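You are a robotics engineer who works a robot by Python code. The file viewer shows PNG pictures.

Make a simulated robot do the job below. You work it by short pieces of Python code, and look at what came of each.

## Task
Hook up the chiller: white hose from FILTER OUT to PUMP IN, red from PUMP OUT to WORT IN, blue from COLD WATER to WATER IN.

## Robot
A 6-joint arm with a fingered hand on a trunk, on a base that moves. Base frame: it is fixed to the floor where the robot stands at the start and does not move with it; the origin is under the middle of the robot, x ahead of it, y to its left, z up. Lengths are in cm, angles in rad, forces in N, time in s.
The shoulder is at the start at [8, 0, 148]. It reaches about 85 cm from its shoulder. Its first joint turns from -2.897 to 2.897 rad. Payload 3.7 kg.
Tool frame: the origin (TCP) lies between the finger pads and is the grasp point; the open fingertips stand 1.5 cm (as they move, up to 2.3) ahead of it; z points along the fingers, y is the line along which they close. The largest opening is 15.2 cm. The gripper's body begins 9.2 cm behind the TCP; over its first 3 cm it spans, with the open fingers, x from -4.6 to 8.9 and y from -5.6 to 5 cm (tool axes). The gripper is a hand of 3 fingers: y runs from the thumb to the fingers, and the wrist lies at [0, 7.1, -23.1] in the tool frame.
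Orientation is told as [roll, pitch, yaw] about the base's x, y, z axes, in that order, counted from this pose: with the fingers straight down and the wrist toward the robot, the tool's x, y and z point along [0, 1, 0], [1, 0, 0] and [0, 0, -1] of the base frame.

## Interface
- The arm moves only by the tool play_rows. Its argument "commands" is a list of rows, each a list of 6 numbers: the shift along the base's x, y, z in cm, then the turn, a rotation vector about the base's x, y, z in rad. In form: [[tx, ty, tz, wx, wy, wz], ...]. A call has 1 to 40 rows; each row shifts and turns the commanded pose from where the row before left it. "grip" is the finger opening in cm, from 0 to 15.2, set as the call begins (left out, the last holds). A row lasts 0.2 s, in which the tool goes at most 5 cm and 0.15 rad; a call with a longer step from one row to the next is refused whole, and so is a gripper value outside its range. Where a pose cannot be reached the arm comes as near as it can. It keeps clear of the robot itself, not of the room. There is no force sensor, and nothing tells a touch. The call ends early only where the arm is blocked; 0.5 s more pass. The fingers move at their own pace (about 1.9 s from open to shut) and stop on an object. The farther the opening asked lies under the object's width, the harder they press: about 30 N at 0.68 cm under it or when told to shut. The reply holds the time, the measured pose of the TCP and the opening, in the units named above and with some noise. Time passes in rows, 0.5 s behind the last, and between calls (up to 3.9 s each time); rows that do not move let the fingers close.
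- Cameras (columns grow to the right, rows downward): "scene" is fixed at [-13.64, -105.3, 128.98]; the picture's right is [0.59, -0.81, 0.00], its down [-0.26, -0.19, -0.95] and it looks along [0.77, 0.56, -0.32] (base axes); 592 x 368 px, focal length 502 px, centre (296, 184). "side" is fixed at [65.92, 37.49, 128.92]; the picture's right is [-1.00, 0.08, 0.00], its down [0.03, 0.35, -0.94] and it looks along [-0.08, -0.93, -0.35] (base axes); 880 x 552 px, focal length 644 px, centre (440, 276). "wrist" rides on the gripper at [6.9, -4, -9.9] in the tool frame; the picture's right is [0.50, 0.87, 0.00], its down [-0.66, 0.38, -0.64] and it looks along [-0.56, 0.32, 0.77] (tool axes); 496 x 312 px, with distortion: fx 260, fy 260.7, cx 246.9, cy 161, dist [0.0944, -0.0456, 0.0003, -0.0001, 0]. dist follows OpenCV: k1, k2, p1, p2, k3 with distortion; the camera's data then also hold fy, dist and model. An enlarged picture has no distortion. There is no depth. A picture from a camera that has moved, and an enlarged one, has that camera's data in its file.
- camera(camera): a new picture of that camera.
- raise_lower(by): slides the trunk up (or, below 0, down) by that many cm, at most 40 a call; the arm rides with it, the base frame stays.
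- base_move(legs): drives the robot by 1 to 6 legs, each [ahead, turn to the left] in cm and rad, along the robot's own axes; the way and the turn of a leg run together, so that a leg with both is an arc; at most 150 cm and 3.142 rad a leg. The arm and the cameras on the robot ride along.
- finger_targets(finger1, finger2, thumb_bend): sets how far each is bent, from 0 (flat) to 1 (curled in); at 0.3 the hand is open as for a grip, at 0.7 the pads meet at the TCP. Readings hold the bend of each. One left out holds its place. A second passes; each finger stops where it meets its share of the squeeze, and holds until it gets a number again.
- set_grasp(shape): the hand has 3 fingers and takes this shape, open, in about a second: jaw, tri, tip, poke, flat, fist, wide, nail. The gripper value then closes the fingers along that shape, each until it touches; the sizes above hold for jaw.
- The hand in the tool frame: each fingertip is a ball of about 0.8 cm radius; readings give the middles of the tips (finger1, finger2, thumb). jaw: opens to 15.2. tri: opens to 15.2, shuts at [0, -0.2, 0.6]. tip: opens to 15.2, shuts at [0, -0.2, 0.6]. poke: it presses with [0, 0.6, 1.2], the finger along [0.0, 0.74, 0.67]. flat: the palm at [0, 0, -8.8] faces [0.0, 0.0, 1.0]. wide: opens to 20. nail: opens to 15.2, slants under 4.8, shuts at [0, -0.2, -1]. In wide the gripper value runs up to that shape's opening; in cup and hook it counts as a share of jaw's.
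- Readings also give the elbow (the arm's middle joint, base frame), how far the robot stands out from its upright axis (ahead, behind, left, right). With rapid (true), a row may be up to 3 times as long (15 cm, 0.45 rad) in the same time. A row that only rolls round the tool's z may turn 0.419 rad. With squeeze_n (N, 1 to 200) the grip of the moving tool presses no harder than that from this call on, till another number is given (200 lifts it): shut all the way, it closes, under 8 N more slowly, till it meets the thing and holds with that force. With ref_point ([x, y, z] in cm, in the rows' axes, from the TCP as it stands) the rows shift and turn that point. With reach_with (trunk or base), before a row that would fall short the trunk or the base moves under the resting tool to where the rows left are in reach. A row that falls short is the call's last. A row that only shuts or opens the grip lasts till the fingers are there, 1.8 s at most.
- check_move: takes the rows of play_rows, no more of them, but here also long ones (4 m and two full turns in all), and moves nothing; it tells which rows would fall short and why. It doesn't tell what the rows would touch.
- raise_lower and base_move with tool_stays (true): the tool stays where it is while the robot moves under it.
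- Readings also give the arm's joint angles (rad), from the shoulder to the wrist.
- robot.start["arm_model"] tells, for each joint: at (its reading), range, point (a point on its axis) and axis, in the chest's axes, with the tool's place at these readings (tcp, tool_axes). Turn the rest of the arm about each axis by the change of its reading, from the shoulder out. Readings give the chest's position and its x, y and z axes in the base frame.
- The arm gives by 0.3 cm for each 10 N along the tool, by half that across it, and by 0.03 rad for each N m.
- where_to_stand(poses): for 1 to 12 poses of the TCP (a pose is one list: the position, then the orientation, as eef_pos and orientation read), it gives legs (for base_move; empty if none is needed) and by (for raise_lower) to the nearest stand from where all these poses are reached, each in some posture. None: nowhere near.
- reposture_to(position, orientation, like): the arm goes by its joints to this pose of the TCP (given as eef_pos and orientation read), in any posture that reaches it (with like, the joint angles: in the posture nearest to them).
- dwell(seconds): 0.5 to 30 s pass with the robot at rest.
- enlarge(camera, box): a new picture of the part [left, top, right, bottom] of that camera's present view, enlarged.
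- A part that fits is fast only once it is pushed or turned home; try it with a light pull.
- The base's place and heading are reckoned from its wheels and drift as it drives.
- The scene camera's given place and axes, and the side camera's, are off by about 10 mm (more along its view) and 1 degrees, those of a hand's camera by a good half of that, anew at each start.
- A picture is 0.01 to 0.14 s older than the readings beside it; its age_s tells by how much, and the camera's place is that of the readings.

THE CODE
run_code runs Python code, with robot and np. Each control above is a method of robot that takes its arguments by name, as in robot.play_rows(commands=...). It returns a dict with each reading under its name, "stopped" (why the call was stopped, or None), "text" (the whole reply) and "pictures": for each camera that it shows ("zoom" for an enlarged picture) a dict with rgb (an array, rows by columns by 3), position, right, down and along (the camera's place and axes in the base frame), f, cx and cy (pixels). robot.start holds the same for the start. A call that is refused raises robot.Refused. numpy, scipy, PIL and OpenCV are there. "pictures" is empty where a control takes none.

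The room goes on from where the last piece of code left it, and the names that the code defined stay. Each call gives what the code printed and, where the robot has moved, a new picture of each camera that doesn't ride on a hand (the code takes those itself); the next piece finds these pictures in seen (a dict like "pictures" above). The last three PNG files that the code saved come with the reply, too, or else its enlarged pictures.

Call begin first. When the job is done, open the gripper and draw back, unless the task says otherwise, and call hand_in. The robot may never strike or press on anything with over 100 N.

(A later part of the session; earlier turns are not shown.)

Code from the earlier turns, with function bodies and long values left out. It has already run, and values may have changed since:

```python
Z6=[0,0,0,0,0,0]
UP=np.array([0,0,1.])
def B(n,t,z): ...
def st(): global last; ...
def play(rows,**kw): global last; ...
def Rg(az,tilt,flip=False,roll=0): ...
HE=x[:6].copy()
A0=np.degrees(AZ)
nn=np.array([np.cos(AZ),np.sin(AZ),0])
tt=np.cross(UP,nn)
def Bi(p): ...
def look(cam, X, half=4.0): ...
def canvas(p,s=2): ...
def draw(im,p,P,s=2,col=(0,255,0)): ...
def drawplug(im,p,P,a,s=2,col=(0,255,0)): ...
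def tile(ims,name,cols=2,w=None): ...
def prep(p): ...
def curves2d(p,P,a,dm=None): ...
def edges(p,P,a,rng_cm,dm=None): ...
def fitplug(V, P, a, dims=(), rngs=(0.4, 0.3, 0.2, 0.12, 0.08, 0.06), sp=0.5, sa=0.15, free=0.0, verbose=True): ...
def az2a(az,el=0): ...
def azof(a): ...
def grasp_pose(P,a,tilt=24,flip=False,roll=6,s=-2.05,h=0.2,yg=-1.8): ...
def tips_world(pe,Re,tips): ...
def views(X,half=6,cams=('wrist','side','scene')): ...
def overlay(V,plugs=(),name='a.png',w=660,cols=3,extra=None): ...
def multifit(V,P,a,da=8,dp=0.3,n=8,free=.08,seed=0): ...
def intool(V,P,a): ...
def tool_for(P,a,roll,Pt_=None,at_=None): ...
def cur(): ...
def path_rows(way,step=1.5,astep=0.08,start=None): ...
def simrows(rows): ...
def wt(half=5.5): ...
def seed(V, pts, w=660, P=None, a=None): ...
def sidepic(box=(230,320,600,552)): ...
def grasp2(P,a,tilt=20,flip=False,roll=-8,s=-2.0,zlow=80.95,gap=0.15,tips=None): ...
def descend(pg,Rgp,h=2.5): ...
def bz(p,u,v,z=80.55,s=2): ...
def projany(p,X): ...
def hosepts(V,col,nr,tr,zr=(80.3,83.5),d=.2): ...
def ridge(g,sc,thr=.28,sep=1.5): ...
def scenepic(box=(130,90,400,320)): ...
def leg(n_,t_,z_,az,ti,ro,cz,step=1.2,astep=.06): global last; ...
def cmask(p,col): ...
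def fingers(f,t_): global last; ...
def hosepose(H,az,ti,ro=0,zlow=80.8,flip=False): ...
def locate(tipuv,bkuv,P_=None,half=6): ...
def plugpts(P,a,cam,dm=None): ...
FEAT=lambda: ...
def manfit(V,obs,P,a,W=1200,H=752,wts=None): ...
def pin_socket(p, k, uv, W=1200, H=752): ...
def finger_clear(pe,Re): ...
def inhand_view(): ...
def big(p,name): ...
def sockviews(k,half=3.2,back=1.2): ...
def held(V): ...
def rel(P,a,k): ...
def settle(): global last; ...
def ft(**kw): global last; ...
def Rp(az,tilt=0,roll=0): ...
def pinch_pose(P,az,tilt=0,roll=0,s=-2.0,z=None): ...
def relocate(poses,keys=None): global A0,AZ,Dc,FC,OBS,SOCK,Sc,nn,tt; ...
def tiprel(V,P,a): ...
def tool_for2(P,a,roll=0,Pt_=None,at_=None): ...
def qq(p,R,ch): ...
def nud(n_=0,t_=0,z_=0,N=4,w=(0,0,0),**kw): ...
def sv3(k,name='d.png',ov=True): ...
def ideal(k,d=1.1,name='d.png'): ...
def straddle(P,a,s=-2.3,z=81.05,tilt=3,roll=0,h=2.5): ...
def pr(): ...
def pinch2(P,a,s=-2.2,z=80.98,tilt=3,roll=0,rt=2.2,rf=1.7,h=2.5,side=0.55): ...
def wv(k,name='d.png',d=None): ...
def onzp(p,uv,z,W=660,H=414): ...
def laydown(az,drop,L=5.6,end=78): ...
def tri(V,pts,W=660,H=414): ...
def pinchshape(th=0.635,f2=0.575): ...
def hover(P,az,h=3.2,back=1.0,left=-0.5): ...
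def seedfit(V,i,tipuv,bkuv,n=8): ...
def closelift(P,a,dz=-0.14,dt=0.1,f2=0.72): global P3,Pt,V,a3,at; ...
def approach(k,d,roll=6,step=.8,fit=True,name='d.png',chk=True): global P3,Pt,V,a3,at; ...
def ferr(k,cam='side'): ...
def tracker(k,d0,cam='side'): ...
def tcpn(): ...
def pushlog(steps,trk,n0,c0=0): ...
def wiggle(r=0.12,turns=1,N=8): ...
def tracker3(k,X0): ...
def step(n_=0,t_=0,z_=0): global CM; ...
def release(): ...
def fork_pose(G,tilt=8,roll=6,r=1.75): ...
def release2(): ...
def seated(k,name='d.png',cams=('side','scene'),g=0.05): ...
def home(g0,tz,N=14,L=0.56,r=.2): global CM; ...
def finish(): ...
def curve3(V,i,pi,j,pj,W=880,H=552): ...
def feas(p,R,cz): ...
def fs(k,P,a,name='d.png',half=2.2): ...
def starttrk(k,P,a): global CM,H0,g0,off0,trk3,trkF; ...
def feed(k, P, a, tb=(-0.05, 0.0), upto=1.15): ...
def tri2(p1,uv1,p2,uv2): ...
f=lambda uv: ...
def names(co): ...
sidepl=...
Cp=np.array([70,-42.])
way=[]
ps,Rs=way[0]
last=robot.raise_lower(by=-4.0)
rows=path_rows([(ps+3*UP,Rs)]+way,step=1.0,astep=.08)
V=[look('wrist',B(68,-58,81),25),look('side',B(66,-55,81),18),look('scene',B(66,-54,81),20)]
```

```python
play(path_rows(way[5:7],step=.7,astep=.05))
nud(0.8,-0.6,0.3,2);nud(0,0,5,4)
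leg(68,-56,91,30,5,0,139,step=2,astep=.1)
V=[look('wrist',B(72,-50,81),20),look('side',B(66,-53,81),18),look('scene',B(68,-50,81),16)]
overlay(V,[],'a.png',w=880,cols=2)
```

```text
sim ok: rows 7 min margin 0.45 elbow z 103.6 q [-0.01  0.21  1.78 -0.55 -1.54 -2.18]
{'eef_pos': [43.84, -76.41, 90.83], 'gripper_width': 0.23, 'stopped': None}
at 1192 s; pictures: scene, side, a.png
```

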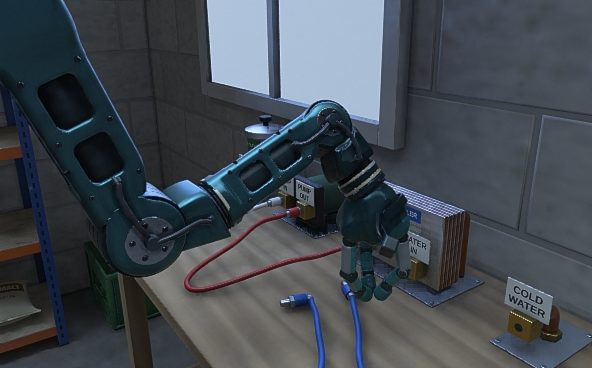

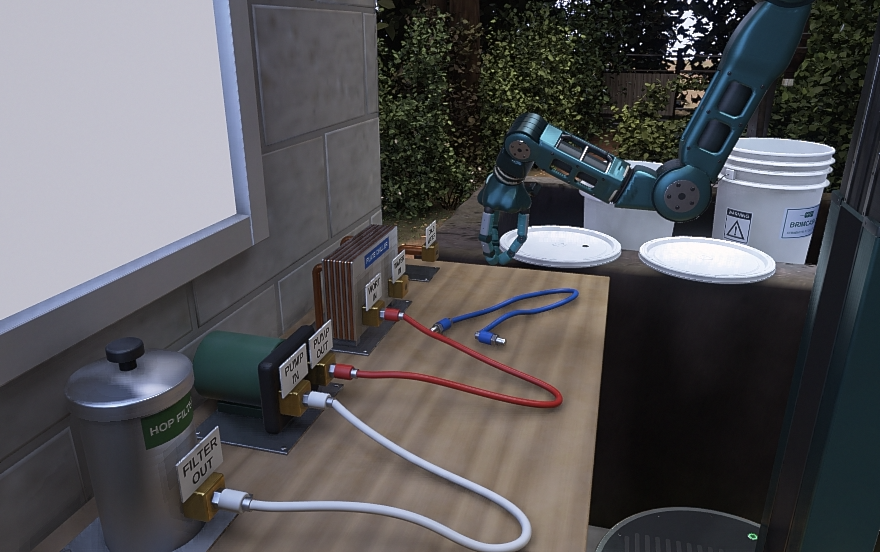

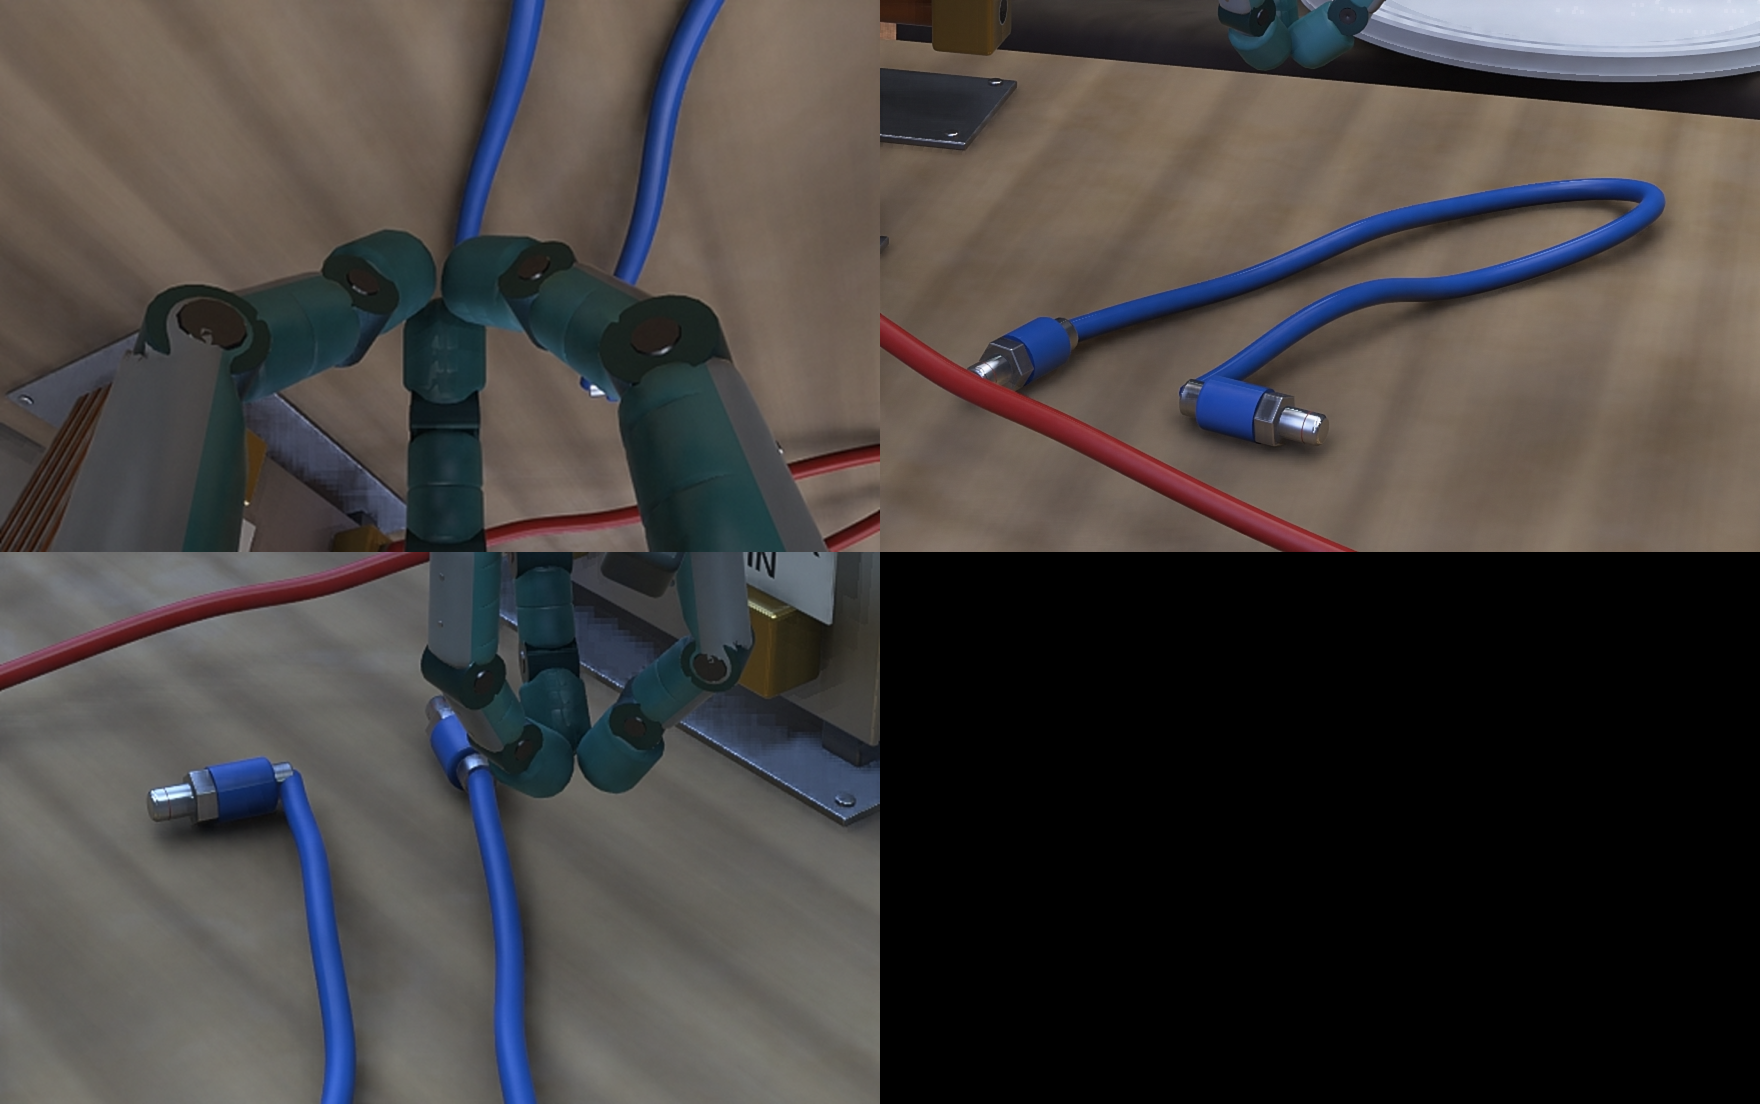

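```python
UA=curve3(V,1,[(1080,327),(1130,313),(1190,297),(1250,279),(1310,252),(1380,226),(1450,208)],2,[(478,775),(488,825),(500,880),(509,940),(509,1000),(511,1050),(519,1100)])
print()
UB=curve3(V,1,[(1205,381),(1250,355),(1300,324),(1350,298),(1400,288),(1460,281)],2,[(291,780),(305,830),(318,890),(327,950),(336,1010),(341,1060),(336,1100)])
print(Bi(onzp(V[1],(1655-880,200),80.7,880,552)))
```

```text
[ 74.04 -44.97  81.21] e 0.01
[ 72.57 -47.22  81.03] e 0.01
[ 70.76 -50.08  80.73] e 0.01
[ 68.83 -52.71  80.65] e 0.00
[ 66.78 -55.02  81.15] e 0.01
[ 64.34 -57.96  81.43] e 0.00
[ 61.71 -60.14  81.69] e 1.05

[ 68.22 -40.94  81.47] e 0.10
[ 66.96 -43.09  81.74] e 0.00
[ 65.52 -45.61  82.11] e 0.00
[ 64.03 -48.19  82.29] e 0.00
[ 62.46 -50.89  81.77] e 0.00
[ 60.47 -54.24  80.92] e 0.00
[ 53.51 -66.    80.7 ]
at 1192 s; pictures: none, as the robot has not moved
```

```python
play([Z6],squeeze_n=20);fingers(0.70,0.575)
H=B(70.6,-50.3,80.72)
pg,R=hosepose(H,55,0,zlow=80.98)
lf=np.cross(UP,az2a(55))
rows=path_rows([(pg+2.5*UP,R),(pg,R)],step=1.5,astep=.08)
if simrows(rows):
    descend(pg,R,h=2.5)
    play([[*(-lf*0.22),0,0,0]]*2)
    print(tips_world(*cur(),np.array(last['fingertips'])))
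    ft(thumb_bend=0.73);settle();print(last['bend'],last['fingertips'],last['gripper_width'])
    V=[look('wrist',H,6),look('side',H,3),look('scene',H,3)]
    overlay(V,[],'a.png',w=880,cols=2)
```

```text
{'gripper_width': 2.28, 'bend': [0.7, 0.69, 0.57], 'fingertips': [[0.69, 0.45, 0.71], [-0.76, 0.55, 0.61], [-0.04, -3.25, 0.54]]}
[[ 68.69 -49.85  80.98]
 [ 69.44 -48.6   81.08]
 [ 72.14 -51.37  81.15]]
sim ok: rows 9 min margin 0.52 elbow z 106.3 q [-0.15  0.22  1.42 -0.51 -1.14 -2.29]
at [ 47.48 -70.92  84.19] err [ 0.02 -0.03  0.  ] aerr [-0.002, -0.003, -0.001] q [-0.152, 0.22, 0.0, 1.518, -0.487, -1.227, -2.34] chz 139.01
off [ 0.01 -0.01 -0.05]
[[ 69.02 -50.23  80.99]
 [ 69.86 -49.02  80.89]
 [ 72.43 -51.69  81.01]]
[0.69, 0.69, 0.69] [[0.71, 0.49, 0.72], [-0.83, 0.46, 0.67], [0.01, -1.71, 1.0]] 0.83
at 1200 s; pictures: scene, side, a.png
```

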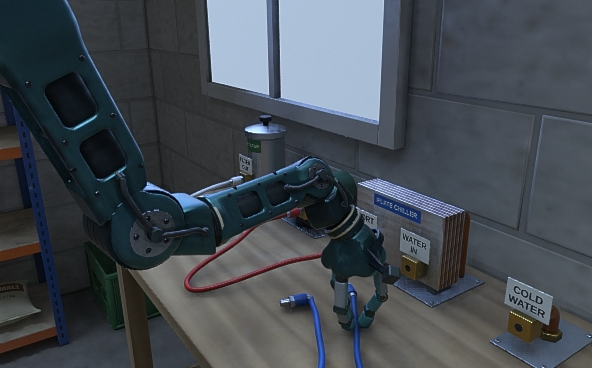

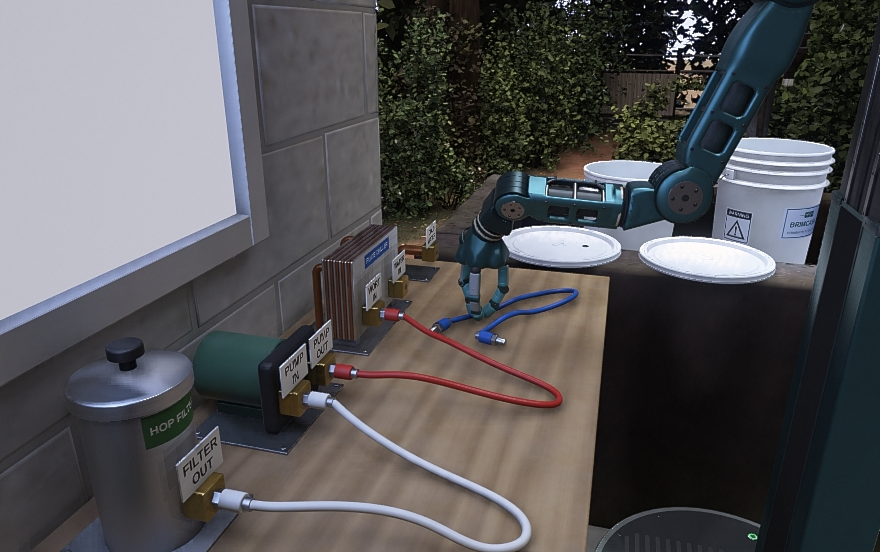

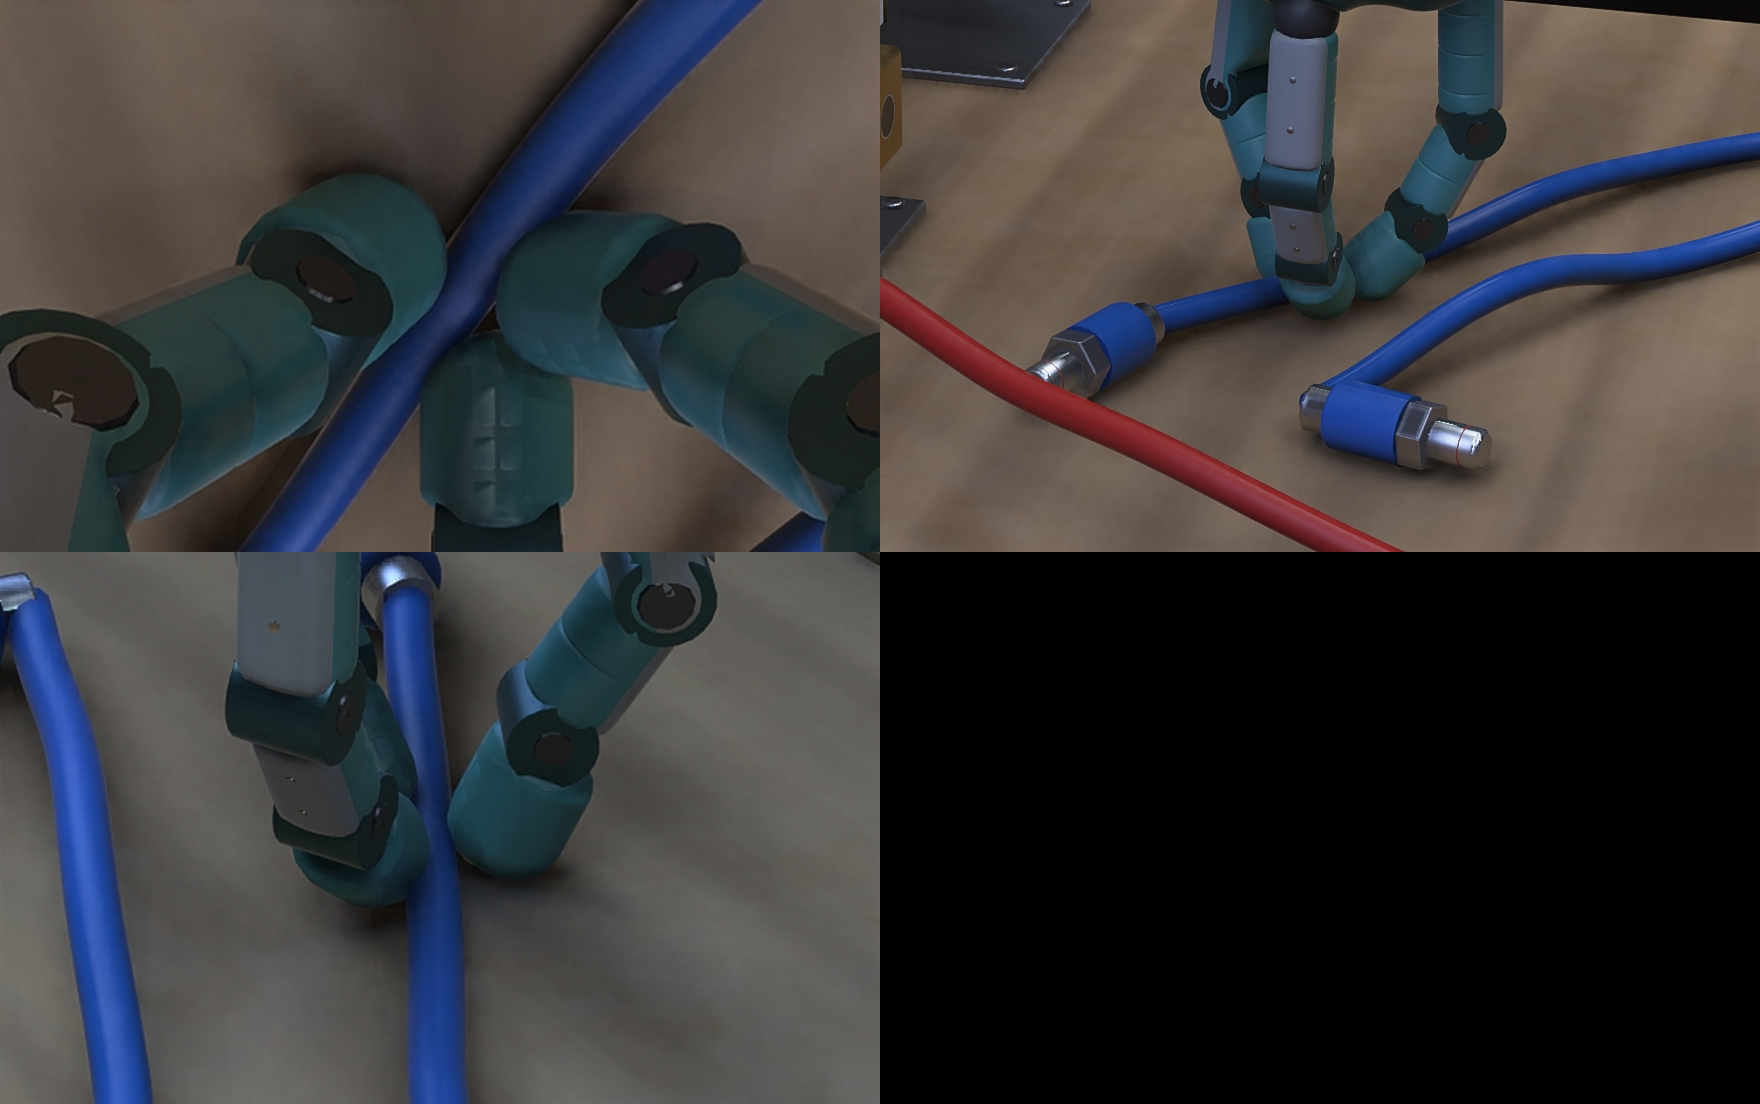

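```python
nud(0,0,1.5,3);print(last['gripper_width'])
if last['gripper_width']>0.55:
    nud(0,0,6.5,7);print(last['gripper_width'])
    rows=path_rows([(B(73,-55,90),Rg(A0+38,3)),(B(74,-62,90),Rg(A0+15,5)),(B(74,-68,90),Rg(A0-5,5))],step=.8,astep=.04)
    if simrows(rows):play(rows)
    last=robot.dwell(seconds=1.5);print(last['gripper_width'])
V=views(B(78,-68,86),8);overlay(V,[],'a.png')
```

```text
0.8
0.8
sim ok: rows 28 min margin 0.44 elbow z 106.7 q [ 0.21  0.54  1.22 -0.68 -1.57 -1.73]
0.85
at 1211 s; pictures: scene, side, a.png
```

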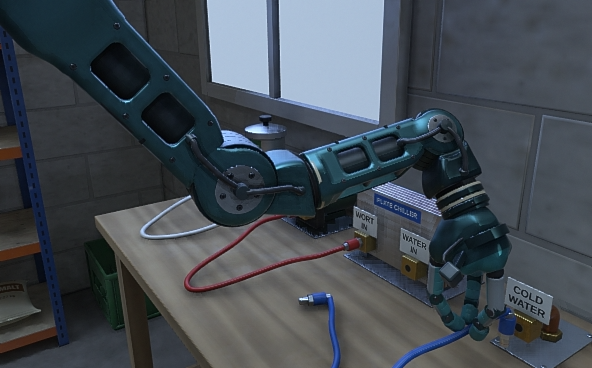

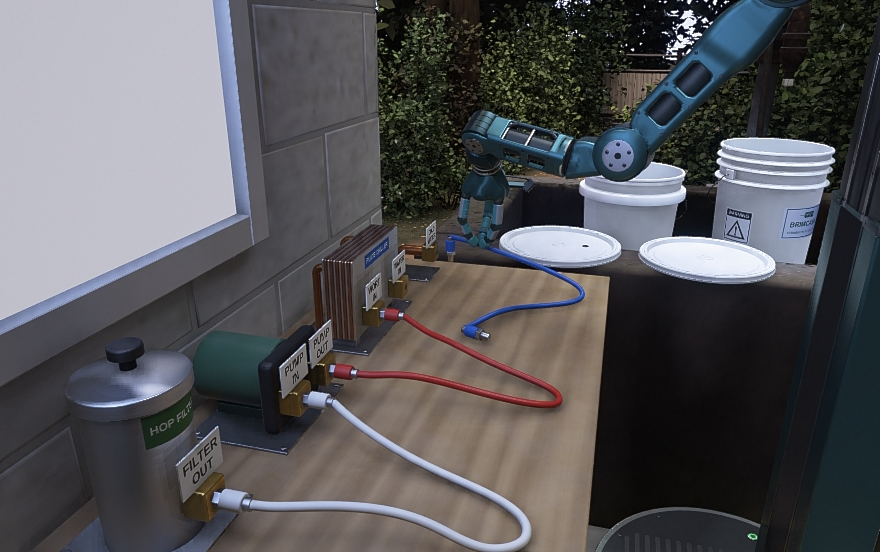

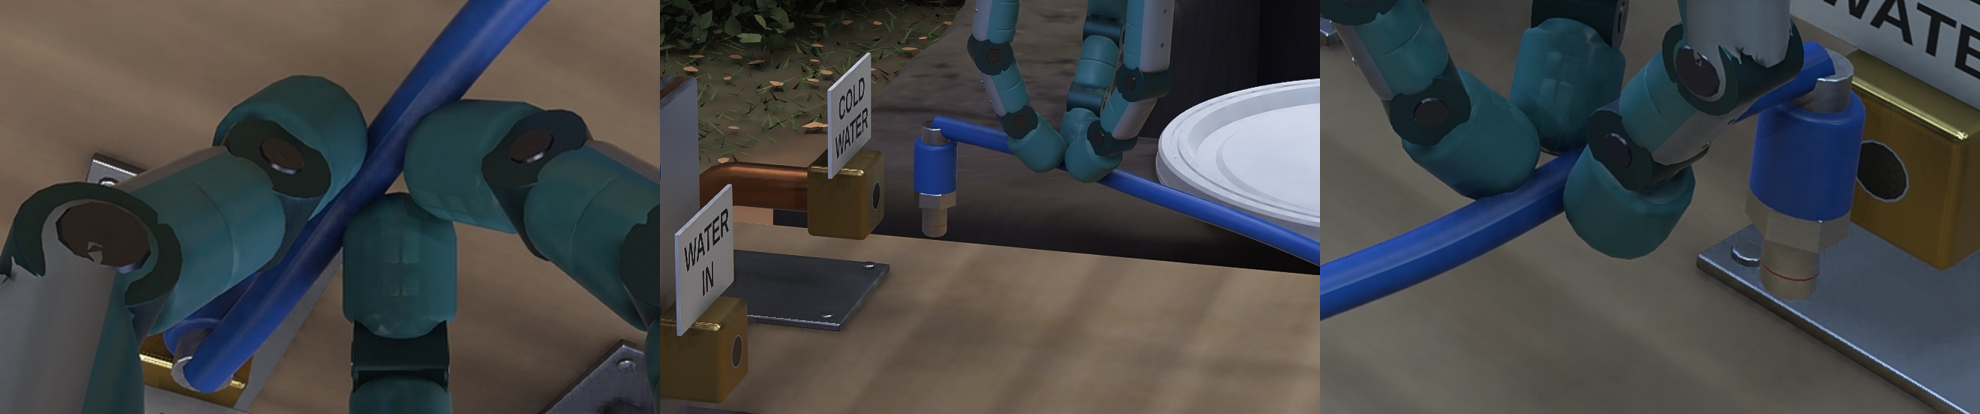

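```python
T=tri(V,[(1,(934,230)),(2,(1787,288))]);print(Bi(T),Bi(st()[0]))
rows=path_rows([(B(73.6,-67.5,89.3),Rg(A0-5,-6))],step=.8,astep=.04)
if simrows(rows):play(rows)
last=robot.dwell(seconds=1.5)
V=views(B(78,-68,85),8);overlay(V,[],'a.png')
```

```text
[ 81.04 -69.73  83.85] [ 74.   -68.07  89.91]
sim ok: rows 5 min margin 0.41 elbow z 112.1 q [ 0.19  0.7   0.89 -0.71 -1.6  -1.74]
at 1216 s; pictures: scene, side, a.png
```

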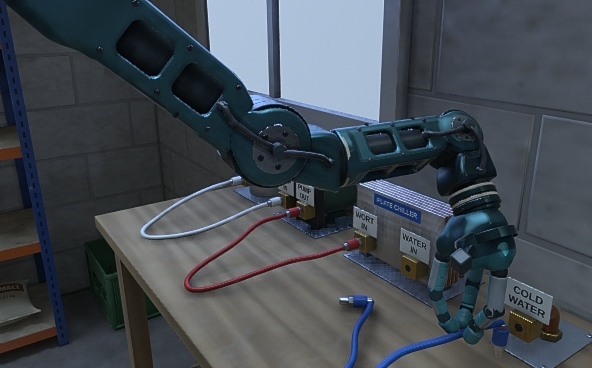

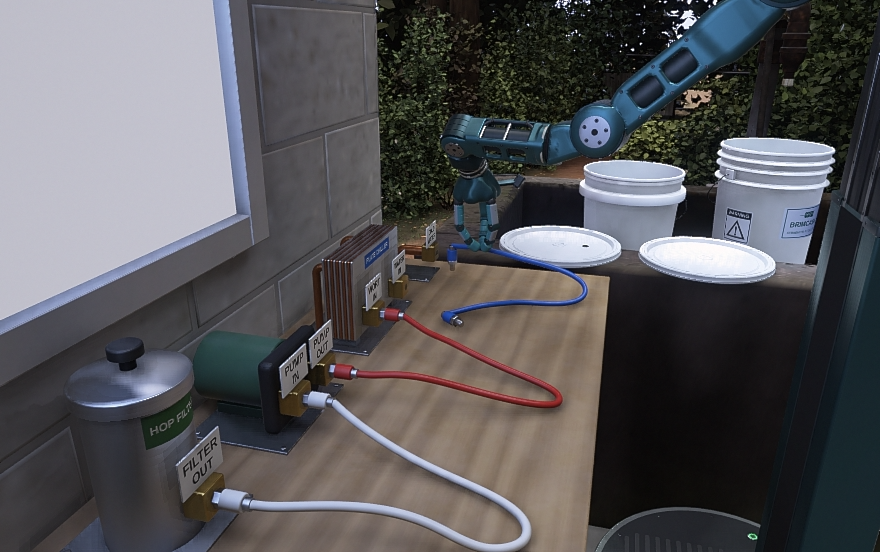

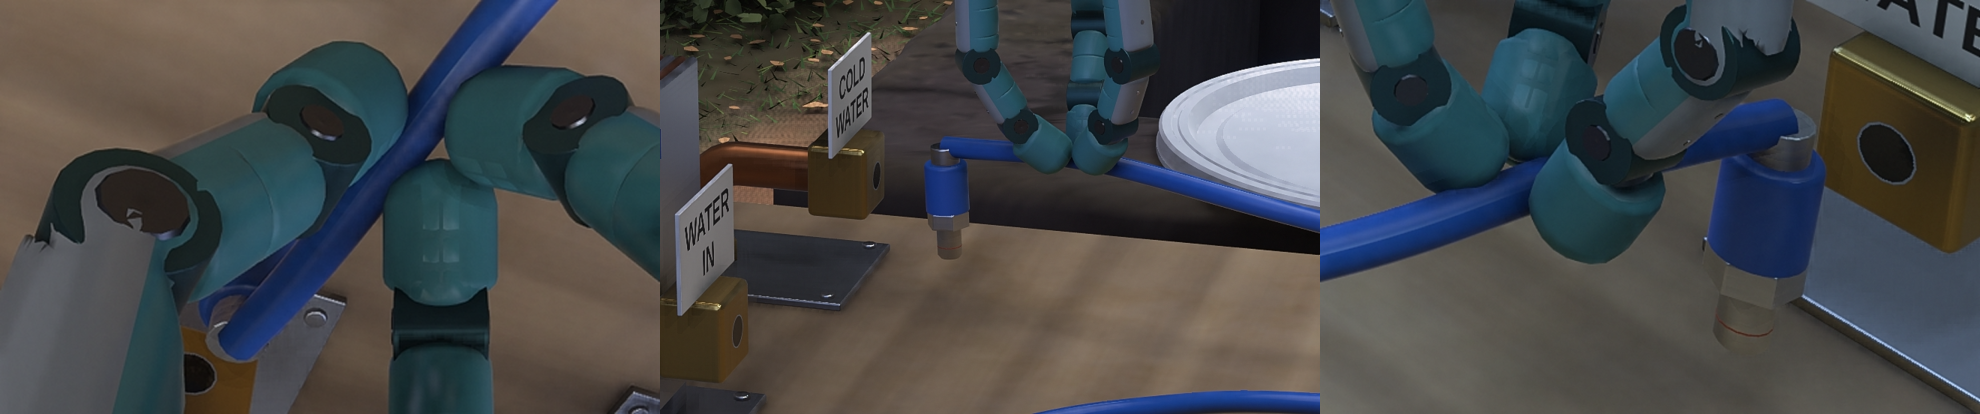

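```python
T=tri(V,[(1,(950,253)),(2,(1742,335))]);print(Bi(T),Bi(st()[0]))
drop=T[2]-80.0+0.1;zend=Bi(st()[0])[2]-drop;end=np.degrees(np.arccos(max(0.2,1-(zend-82.1)/5.6)));print(drop,end)
rows=laydown(0,drop,end=end)
if simrows(rows):
    play(rows);tw=tips_world(*cur(),np.array(last['fingertips']));print(tw)
    V0=views(B(76.5,-68,81),7)
    dz=min(0,81.3-tw[:,2].min());nud(0.2,0,max(dz,-.8),2)
    ft(thumb_bend=0.55);nud(0,.4,0,2);nud(0,0,4.5,4)
    pinchshape()
    V=views(B(76.5,-66,81),9);overlay(V0+V,[],'a.png')
```

```text
[ 80.2  -69.17  82.04] [ 73.63 -67.58  89.31]
2.1389115584835197 78.46304096718453
sim ok: rows 11 min margin 0.43 elbow z 110.8 q [ 0.21  0.51  1.   -0.71 -1.52 -1.7 ]
[[ 67.29 -67.01  81.98]
 [ 69.01 -67.19  81.81]
 [ 68.06 -69.22  81.48]]
bend [0.01, 0.57, 0.63] f2 r 3.32 z 0.58  th r 2.17 z 0.58  gap 4.84 [[-2.86, 1.68, 0.58], [0.08, -2.17, 0.58]]
at 1228 s; pictures: scene, side, a.png
```

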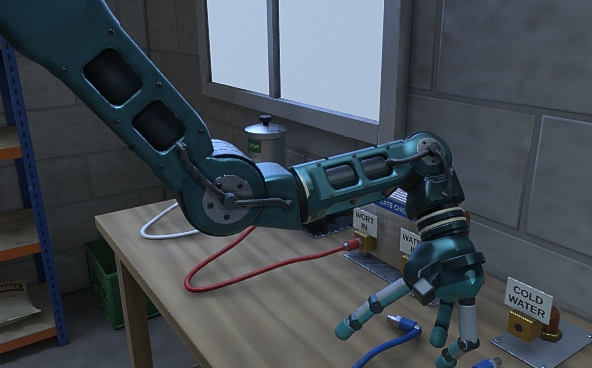

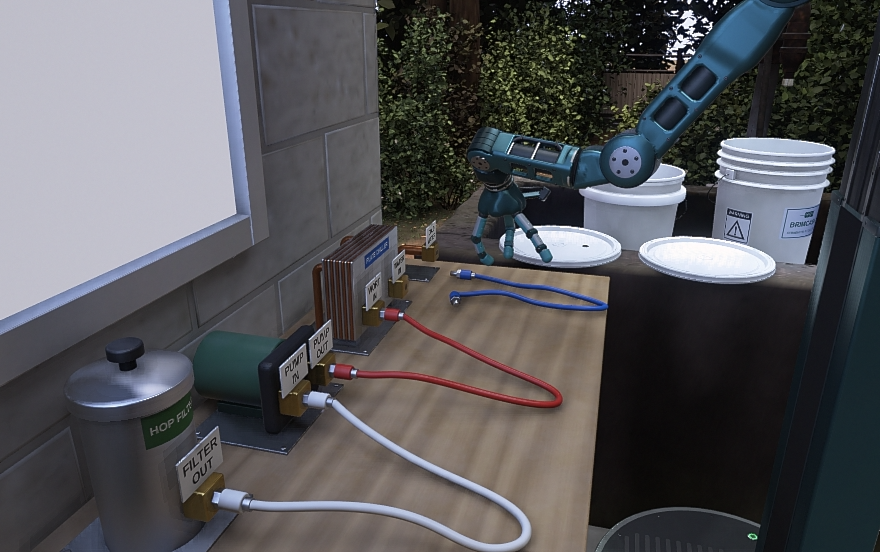

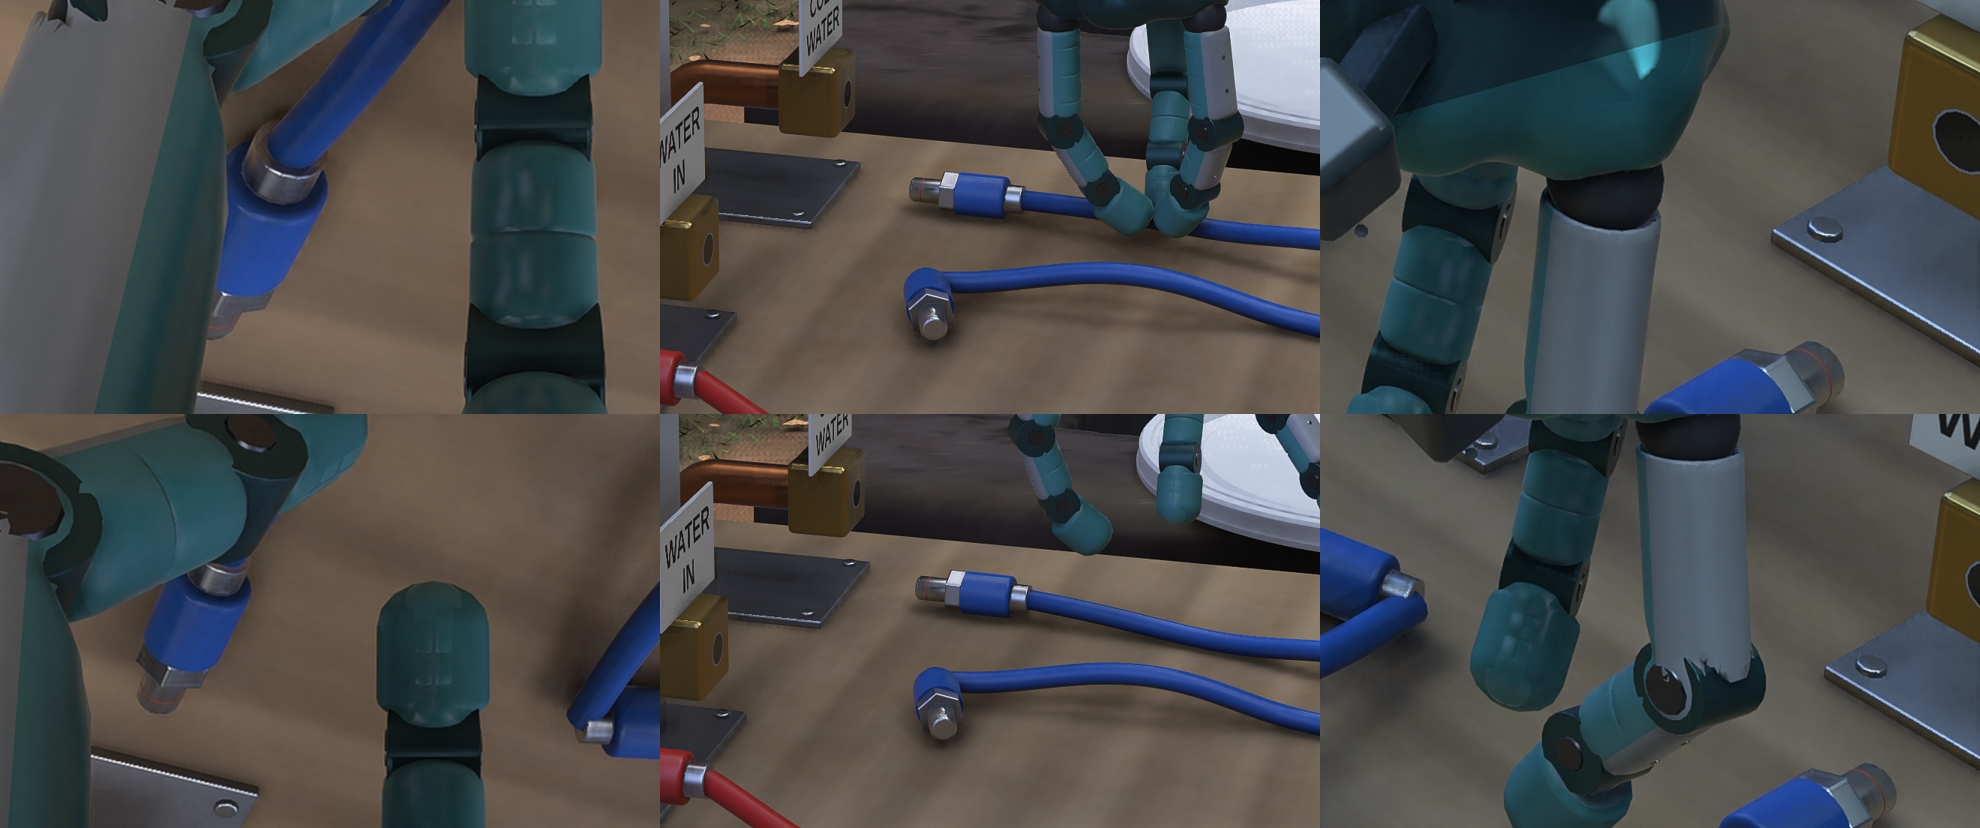

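```python
P2,a2=seedfit(V,1,(916,587-414),(1028,601-414))
overlay(V,[(P2,a2)],'b.png')
if hover(P2,azof(a2)-A0):
    V=views(P2-1.2*a2,5.5)
    P2,a2=multifit(V,P2,a2,da=4,dp=.2,n=8)
    overlay(V,[(P2,a2)],'a.png')
```

```text
score 187.3 P [ 79.35 -69.29  80.96] az -1.6 el 0.7 n [81, 90, 60] off [-0.02, 0.02, 0.06, -0.12, -0.05, 0.04] {}
sim ok: rows 6 min margin 0.44 elbow z 110.4 q [ 0.31  0.51  1.09 -0.45 -1.12 -2.15]
score 97.1 P [ 79.35 -69.39  81.05] az -1.0 el -0.5 n [9, 85, 14] off [0.01, 0.01, 0.03, -0.03, -0.0, -0.0] {}
at 1230 s; pictures: scene, side, b.png, a.png
```

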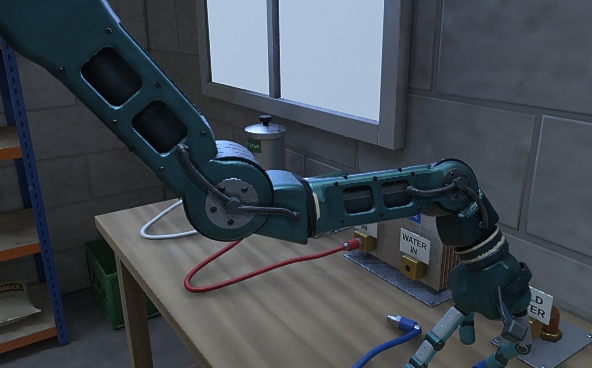

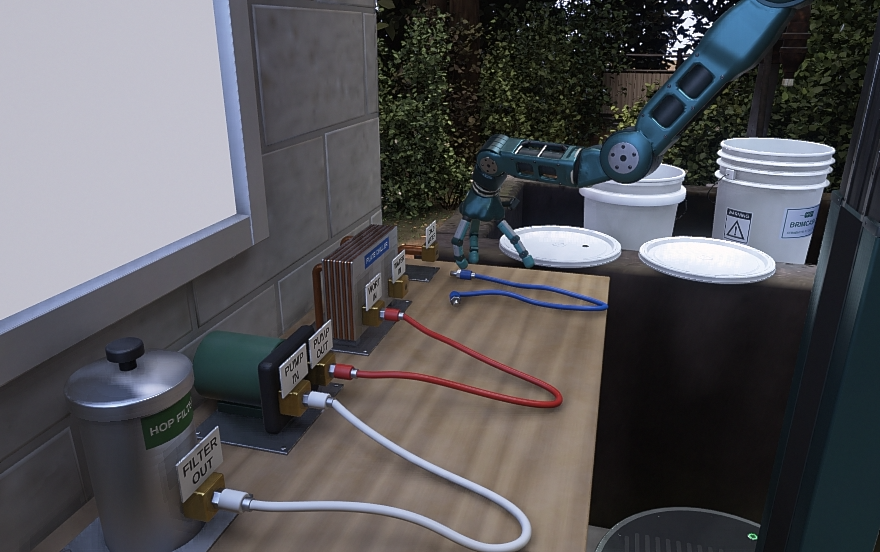

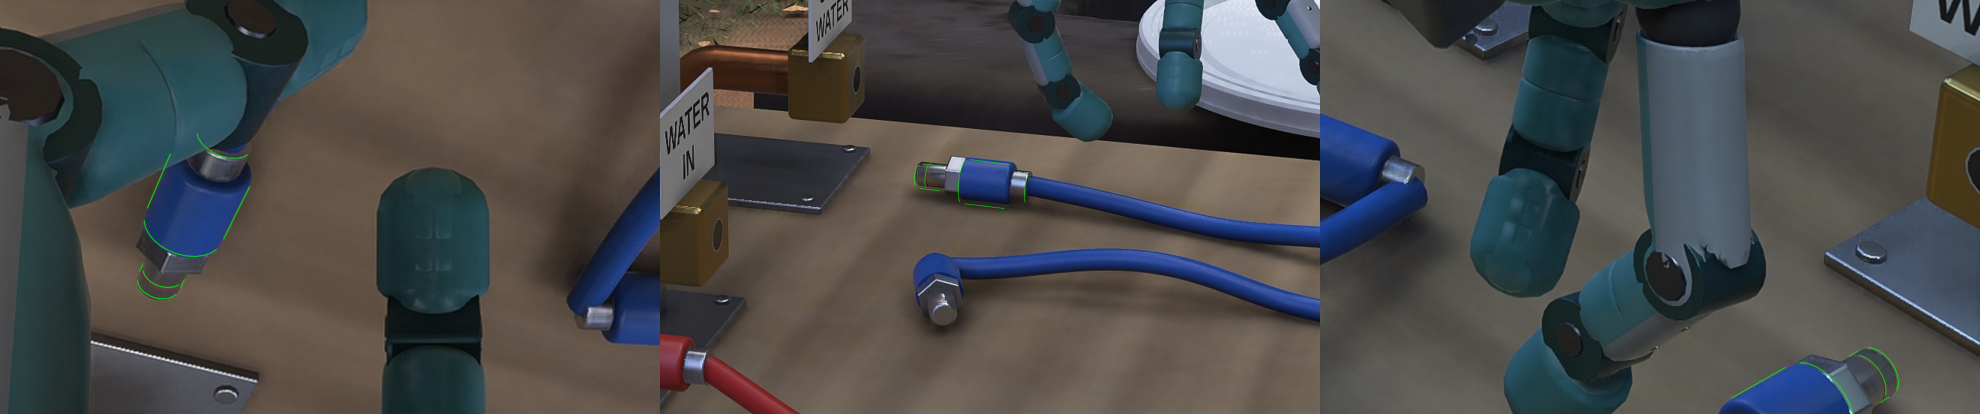

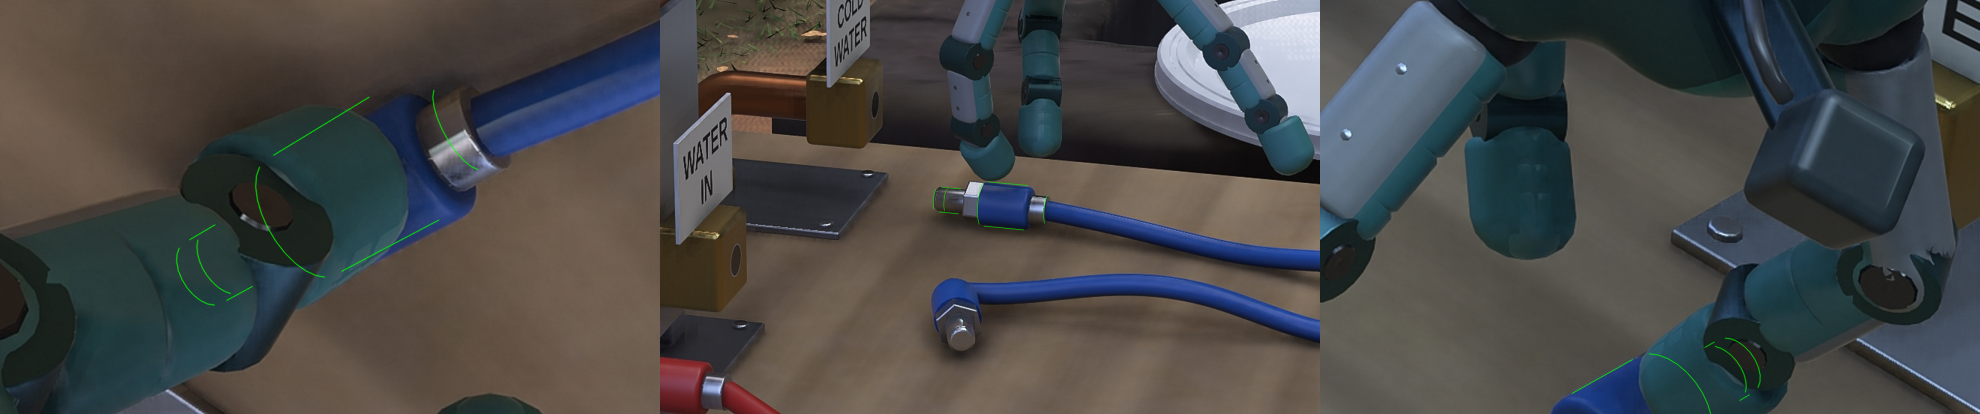

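```python
pe,Re=st();tp=np.array(last['fingertips']);TW=pe+tp@Re.T
def ball(p,X,r=0.8):
    d=X-p['position'];d/=np.linalg.norm(d);u=np.cross(d,UP);u/=np.linalg.norm(u);v=np.cross(d,u)
    return np.array([X+r*(np.cos(a_)*u+np.sin(a_)*v) for a_ in np.linspace(0,2*np.pi,30)])
ims=[]
for p in [look('wrist',TW[2],6),look('side',TW[2],3),look('scene',TW[1],6)]:
    im=canvas(p)
    for X in TW:draw(im,p,ball(p,X),col=(255,0,255))
    drawplug(im,p,P2,a2);ims.append(im)
tile(ims,'a.png',cols=2,w=880)
print(Bi(pe),Bi(cur()[0]),HE)
Pw,aw=multifit([V[0]],P2-0.4*nn+0.2*tt,a2,da=3,dp=.2,n=6);overlay([V[0]],[(Pw,aw)],'b.png',w=880)
```

```text
[ 75.07 -69.26  84.74] [ 75.01 -69.24  84.65] [-0.18  0.08 -1.23 -0.    0.01 -0.  ]
score 28.1 P [ 79.21 -68.93  80.57] az -1.1 el -1.9 n [29] off [0.0, -0.0] {}
at 1230 s; pictures: a.png, b.png
```

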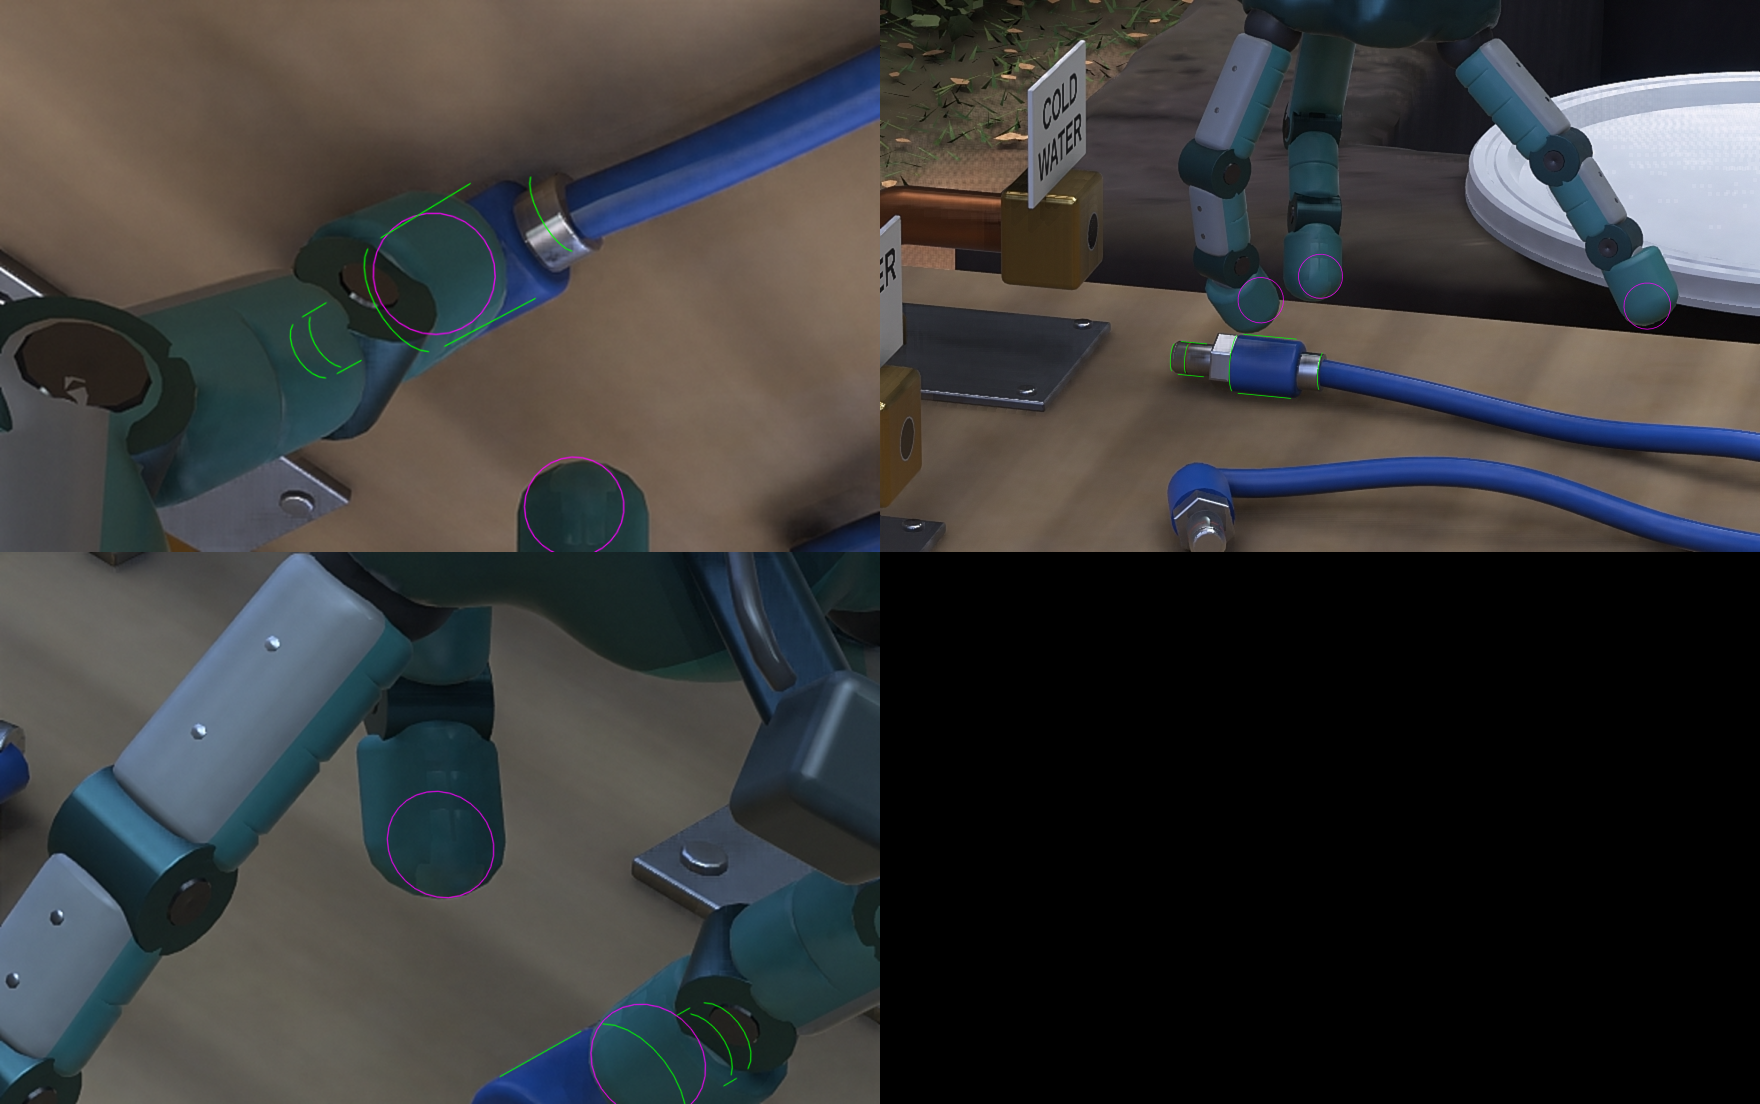

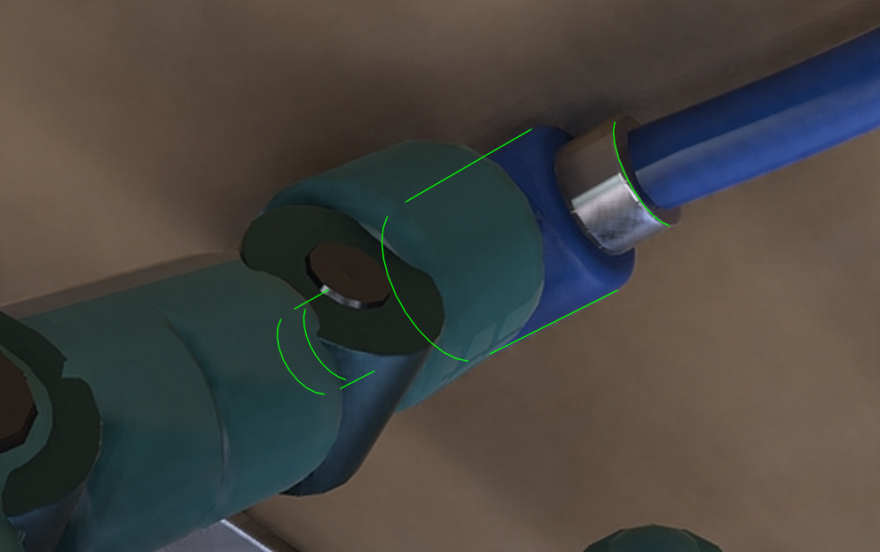

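```python
P2b=B(79.0,-69.3,81.05)
r_=pinch2(P2b,a2,s=-2.45,z=81.1,tilt=5,roll=6,rt=2.15,rf=1.75)
if r_ is not None:closelift(P2b,a2)
```

```text
sim ok: rows 1 min margin 0.82 elbow z 111.0 q [ 0.32  0.52  1.05 -0.43 -1.06 -2.18]
dz -3.4 off [0.07 0.03 0.11]
[[ 64.18 -68.08  81.9 ]
 [ 77.53 -66.27  81.61]
 [ 76.52 -70.97  81.06]]
bend [0.0, 0.68, 0.66] f2 r 1.17 z 0.68  th r 2.44 z 1.01  gap 3.21 [[-1.02, 0.58, 0.68], [0.01, -2.44, 1.01]]
bend [0.01, 0.71, 0.58] f2 r 0.60 z 0.39  th r 2.85 z 0.39  gap 3.21 [[-0.51, 0.32, 0.39], [0.01, -2.85, 0.39]]
[[ 64.04 -67.95  81.73]
 [ 75.84 -68.36  81.28]
 [ 76.72 -71.44  81.07]]
bend [0.01, 0.74, 0.6] f2 r 0.22 z 0.25  th r 3.18 z 0.83  gap 3.41 [[-0.15, 0.18, 0.25], [0.0, -3.18, 0.83]]
score 87.1 P [ 78.27 -68.82  82.25] az 25.6 el -0.8 n [36, 51, 35] off [0.01, 0.02, -0.02, 0.02, 0.01, -0.0] {}
in tool [-2.57 -1.12  0.85] [-0.99, 0.006, 0.141]
  s -12.56 lat 6.92 up 0.58  r 6.94
  s -2.47 lat 1.31 up 0.32  r 1.34
  s -2.56 lat -2.02 up -0.44  r 2.07
at 1238 s; pictures: scene, side, a.png
```

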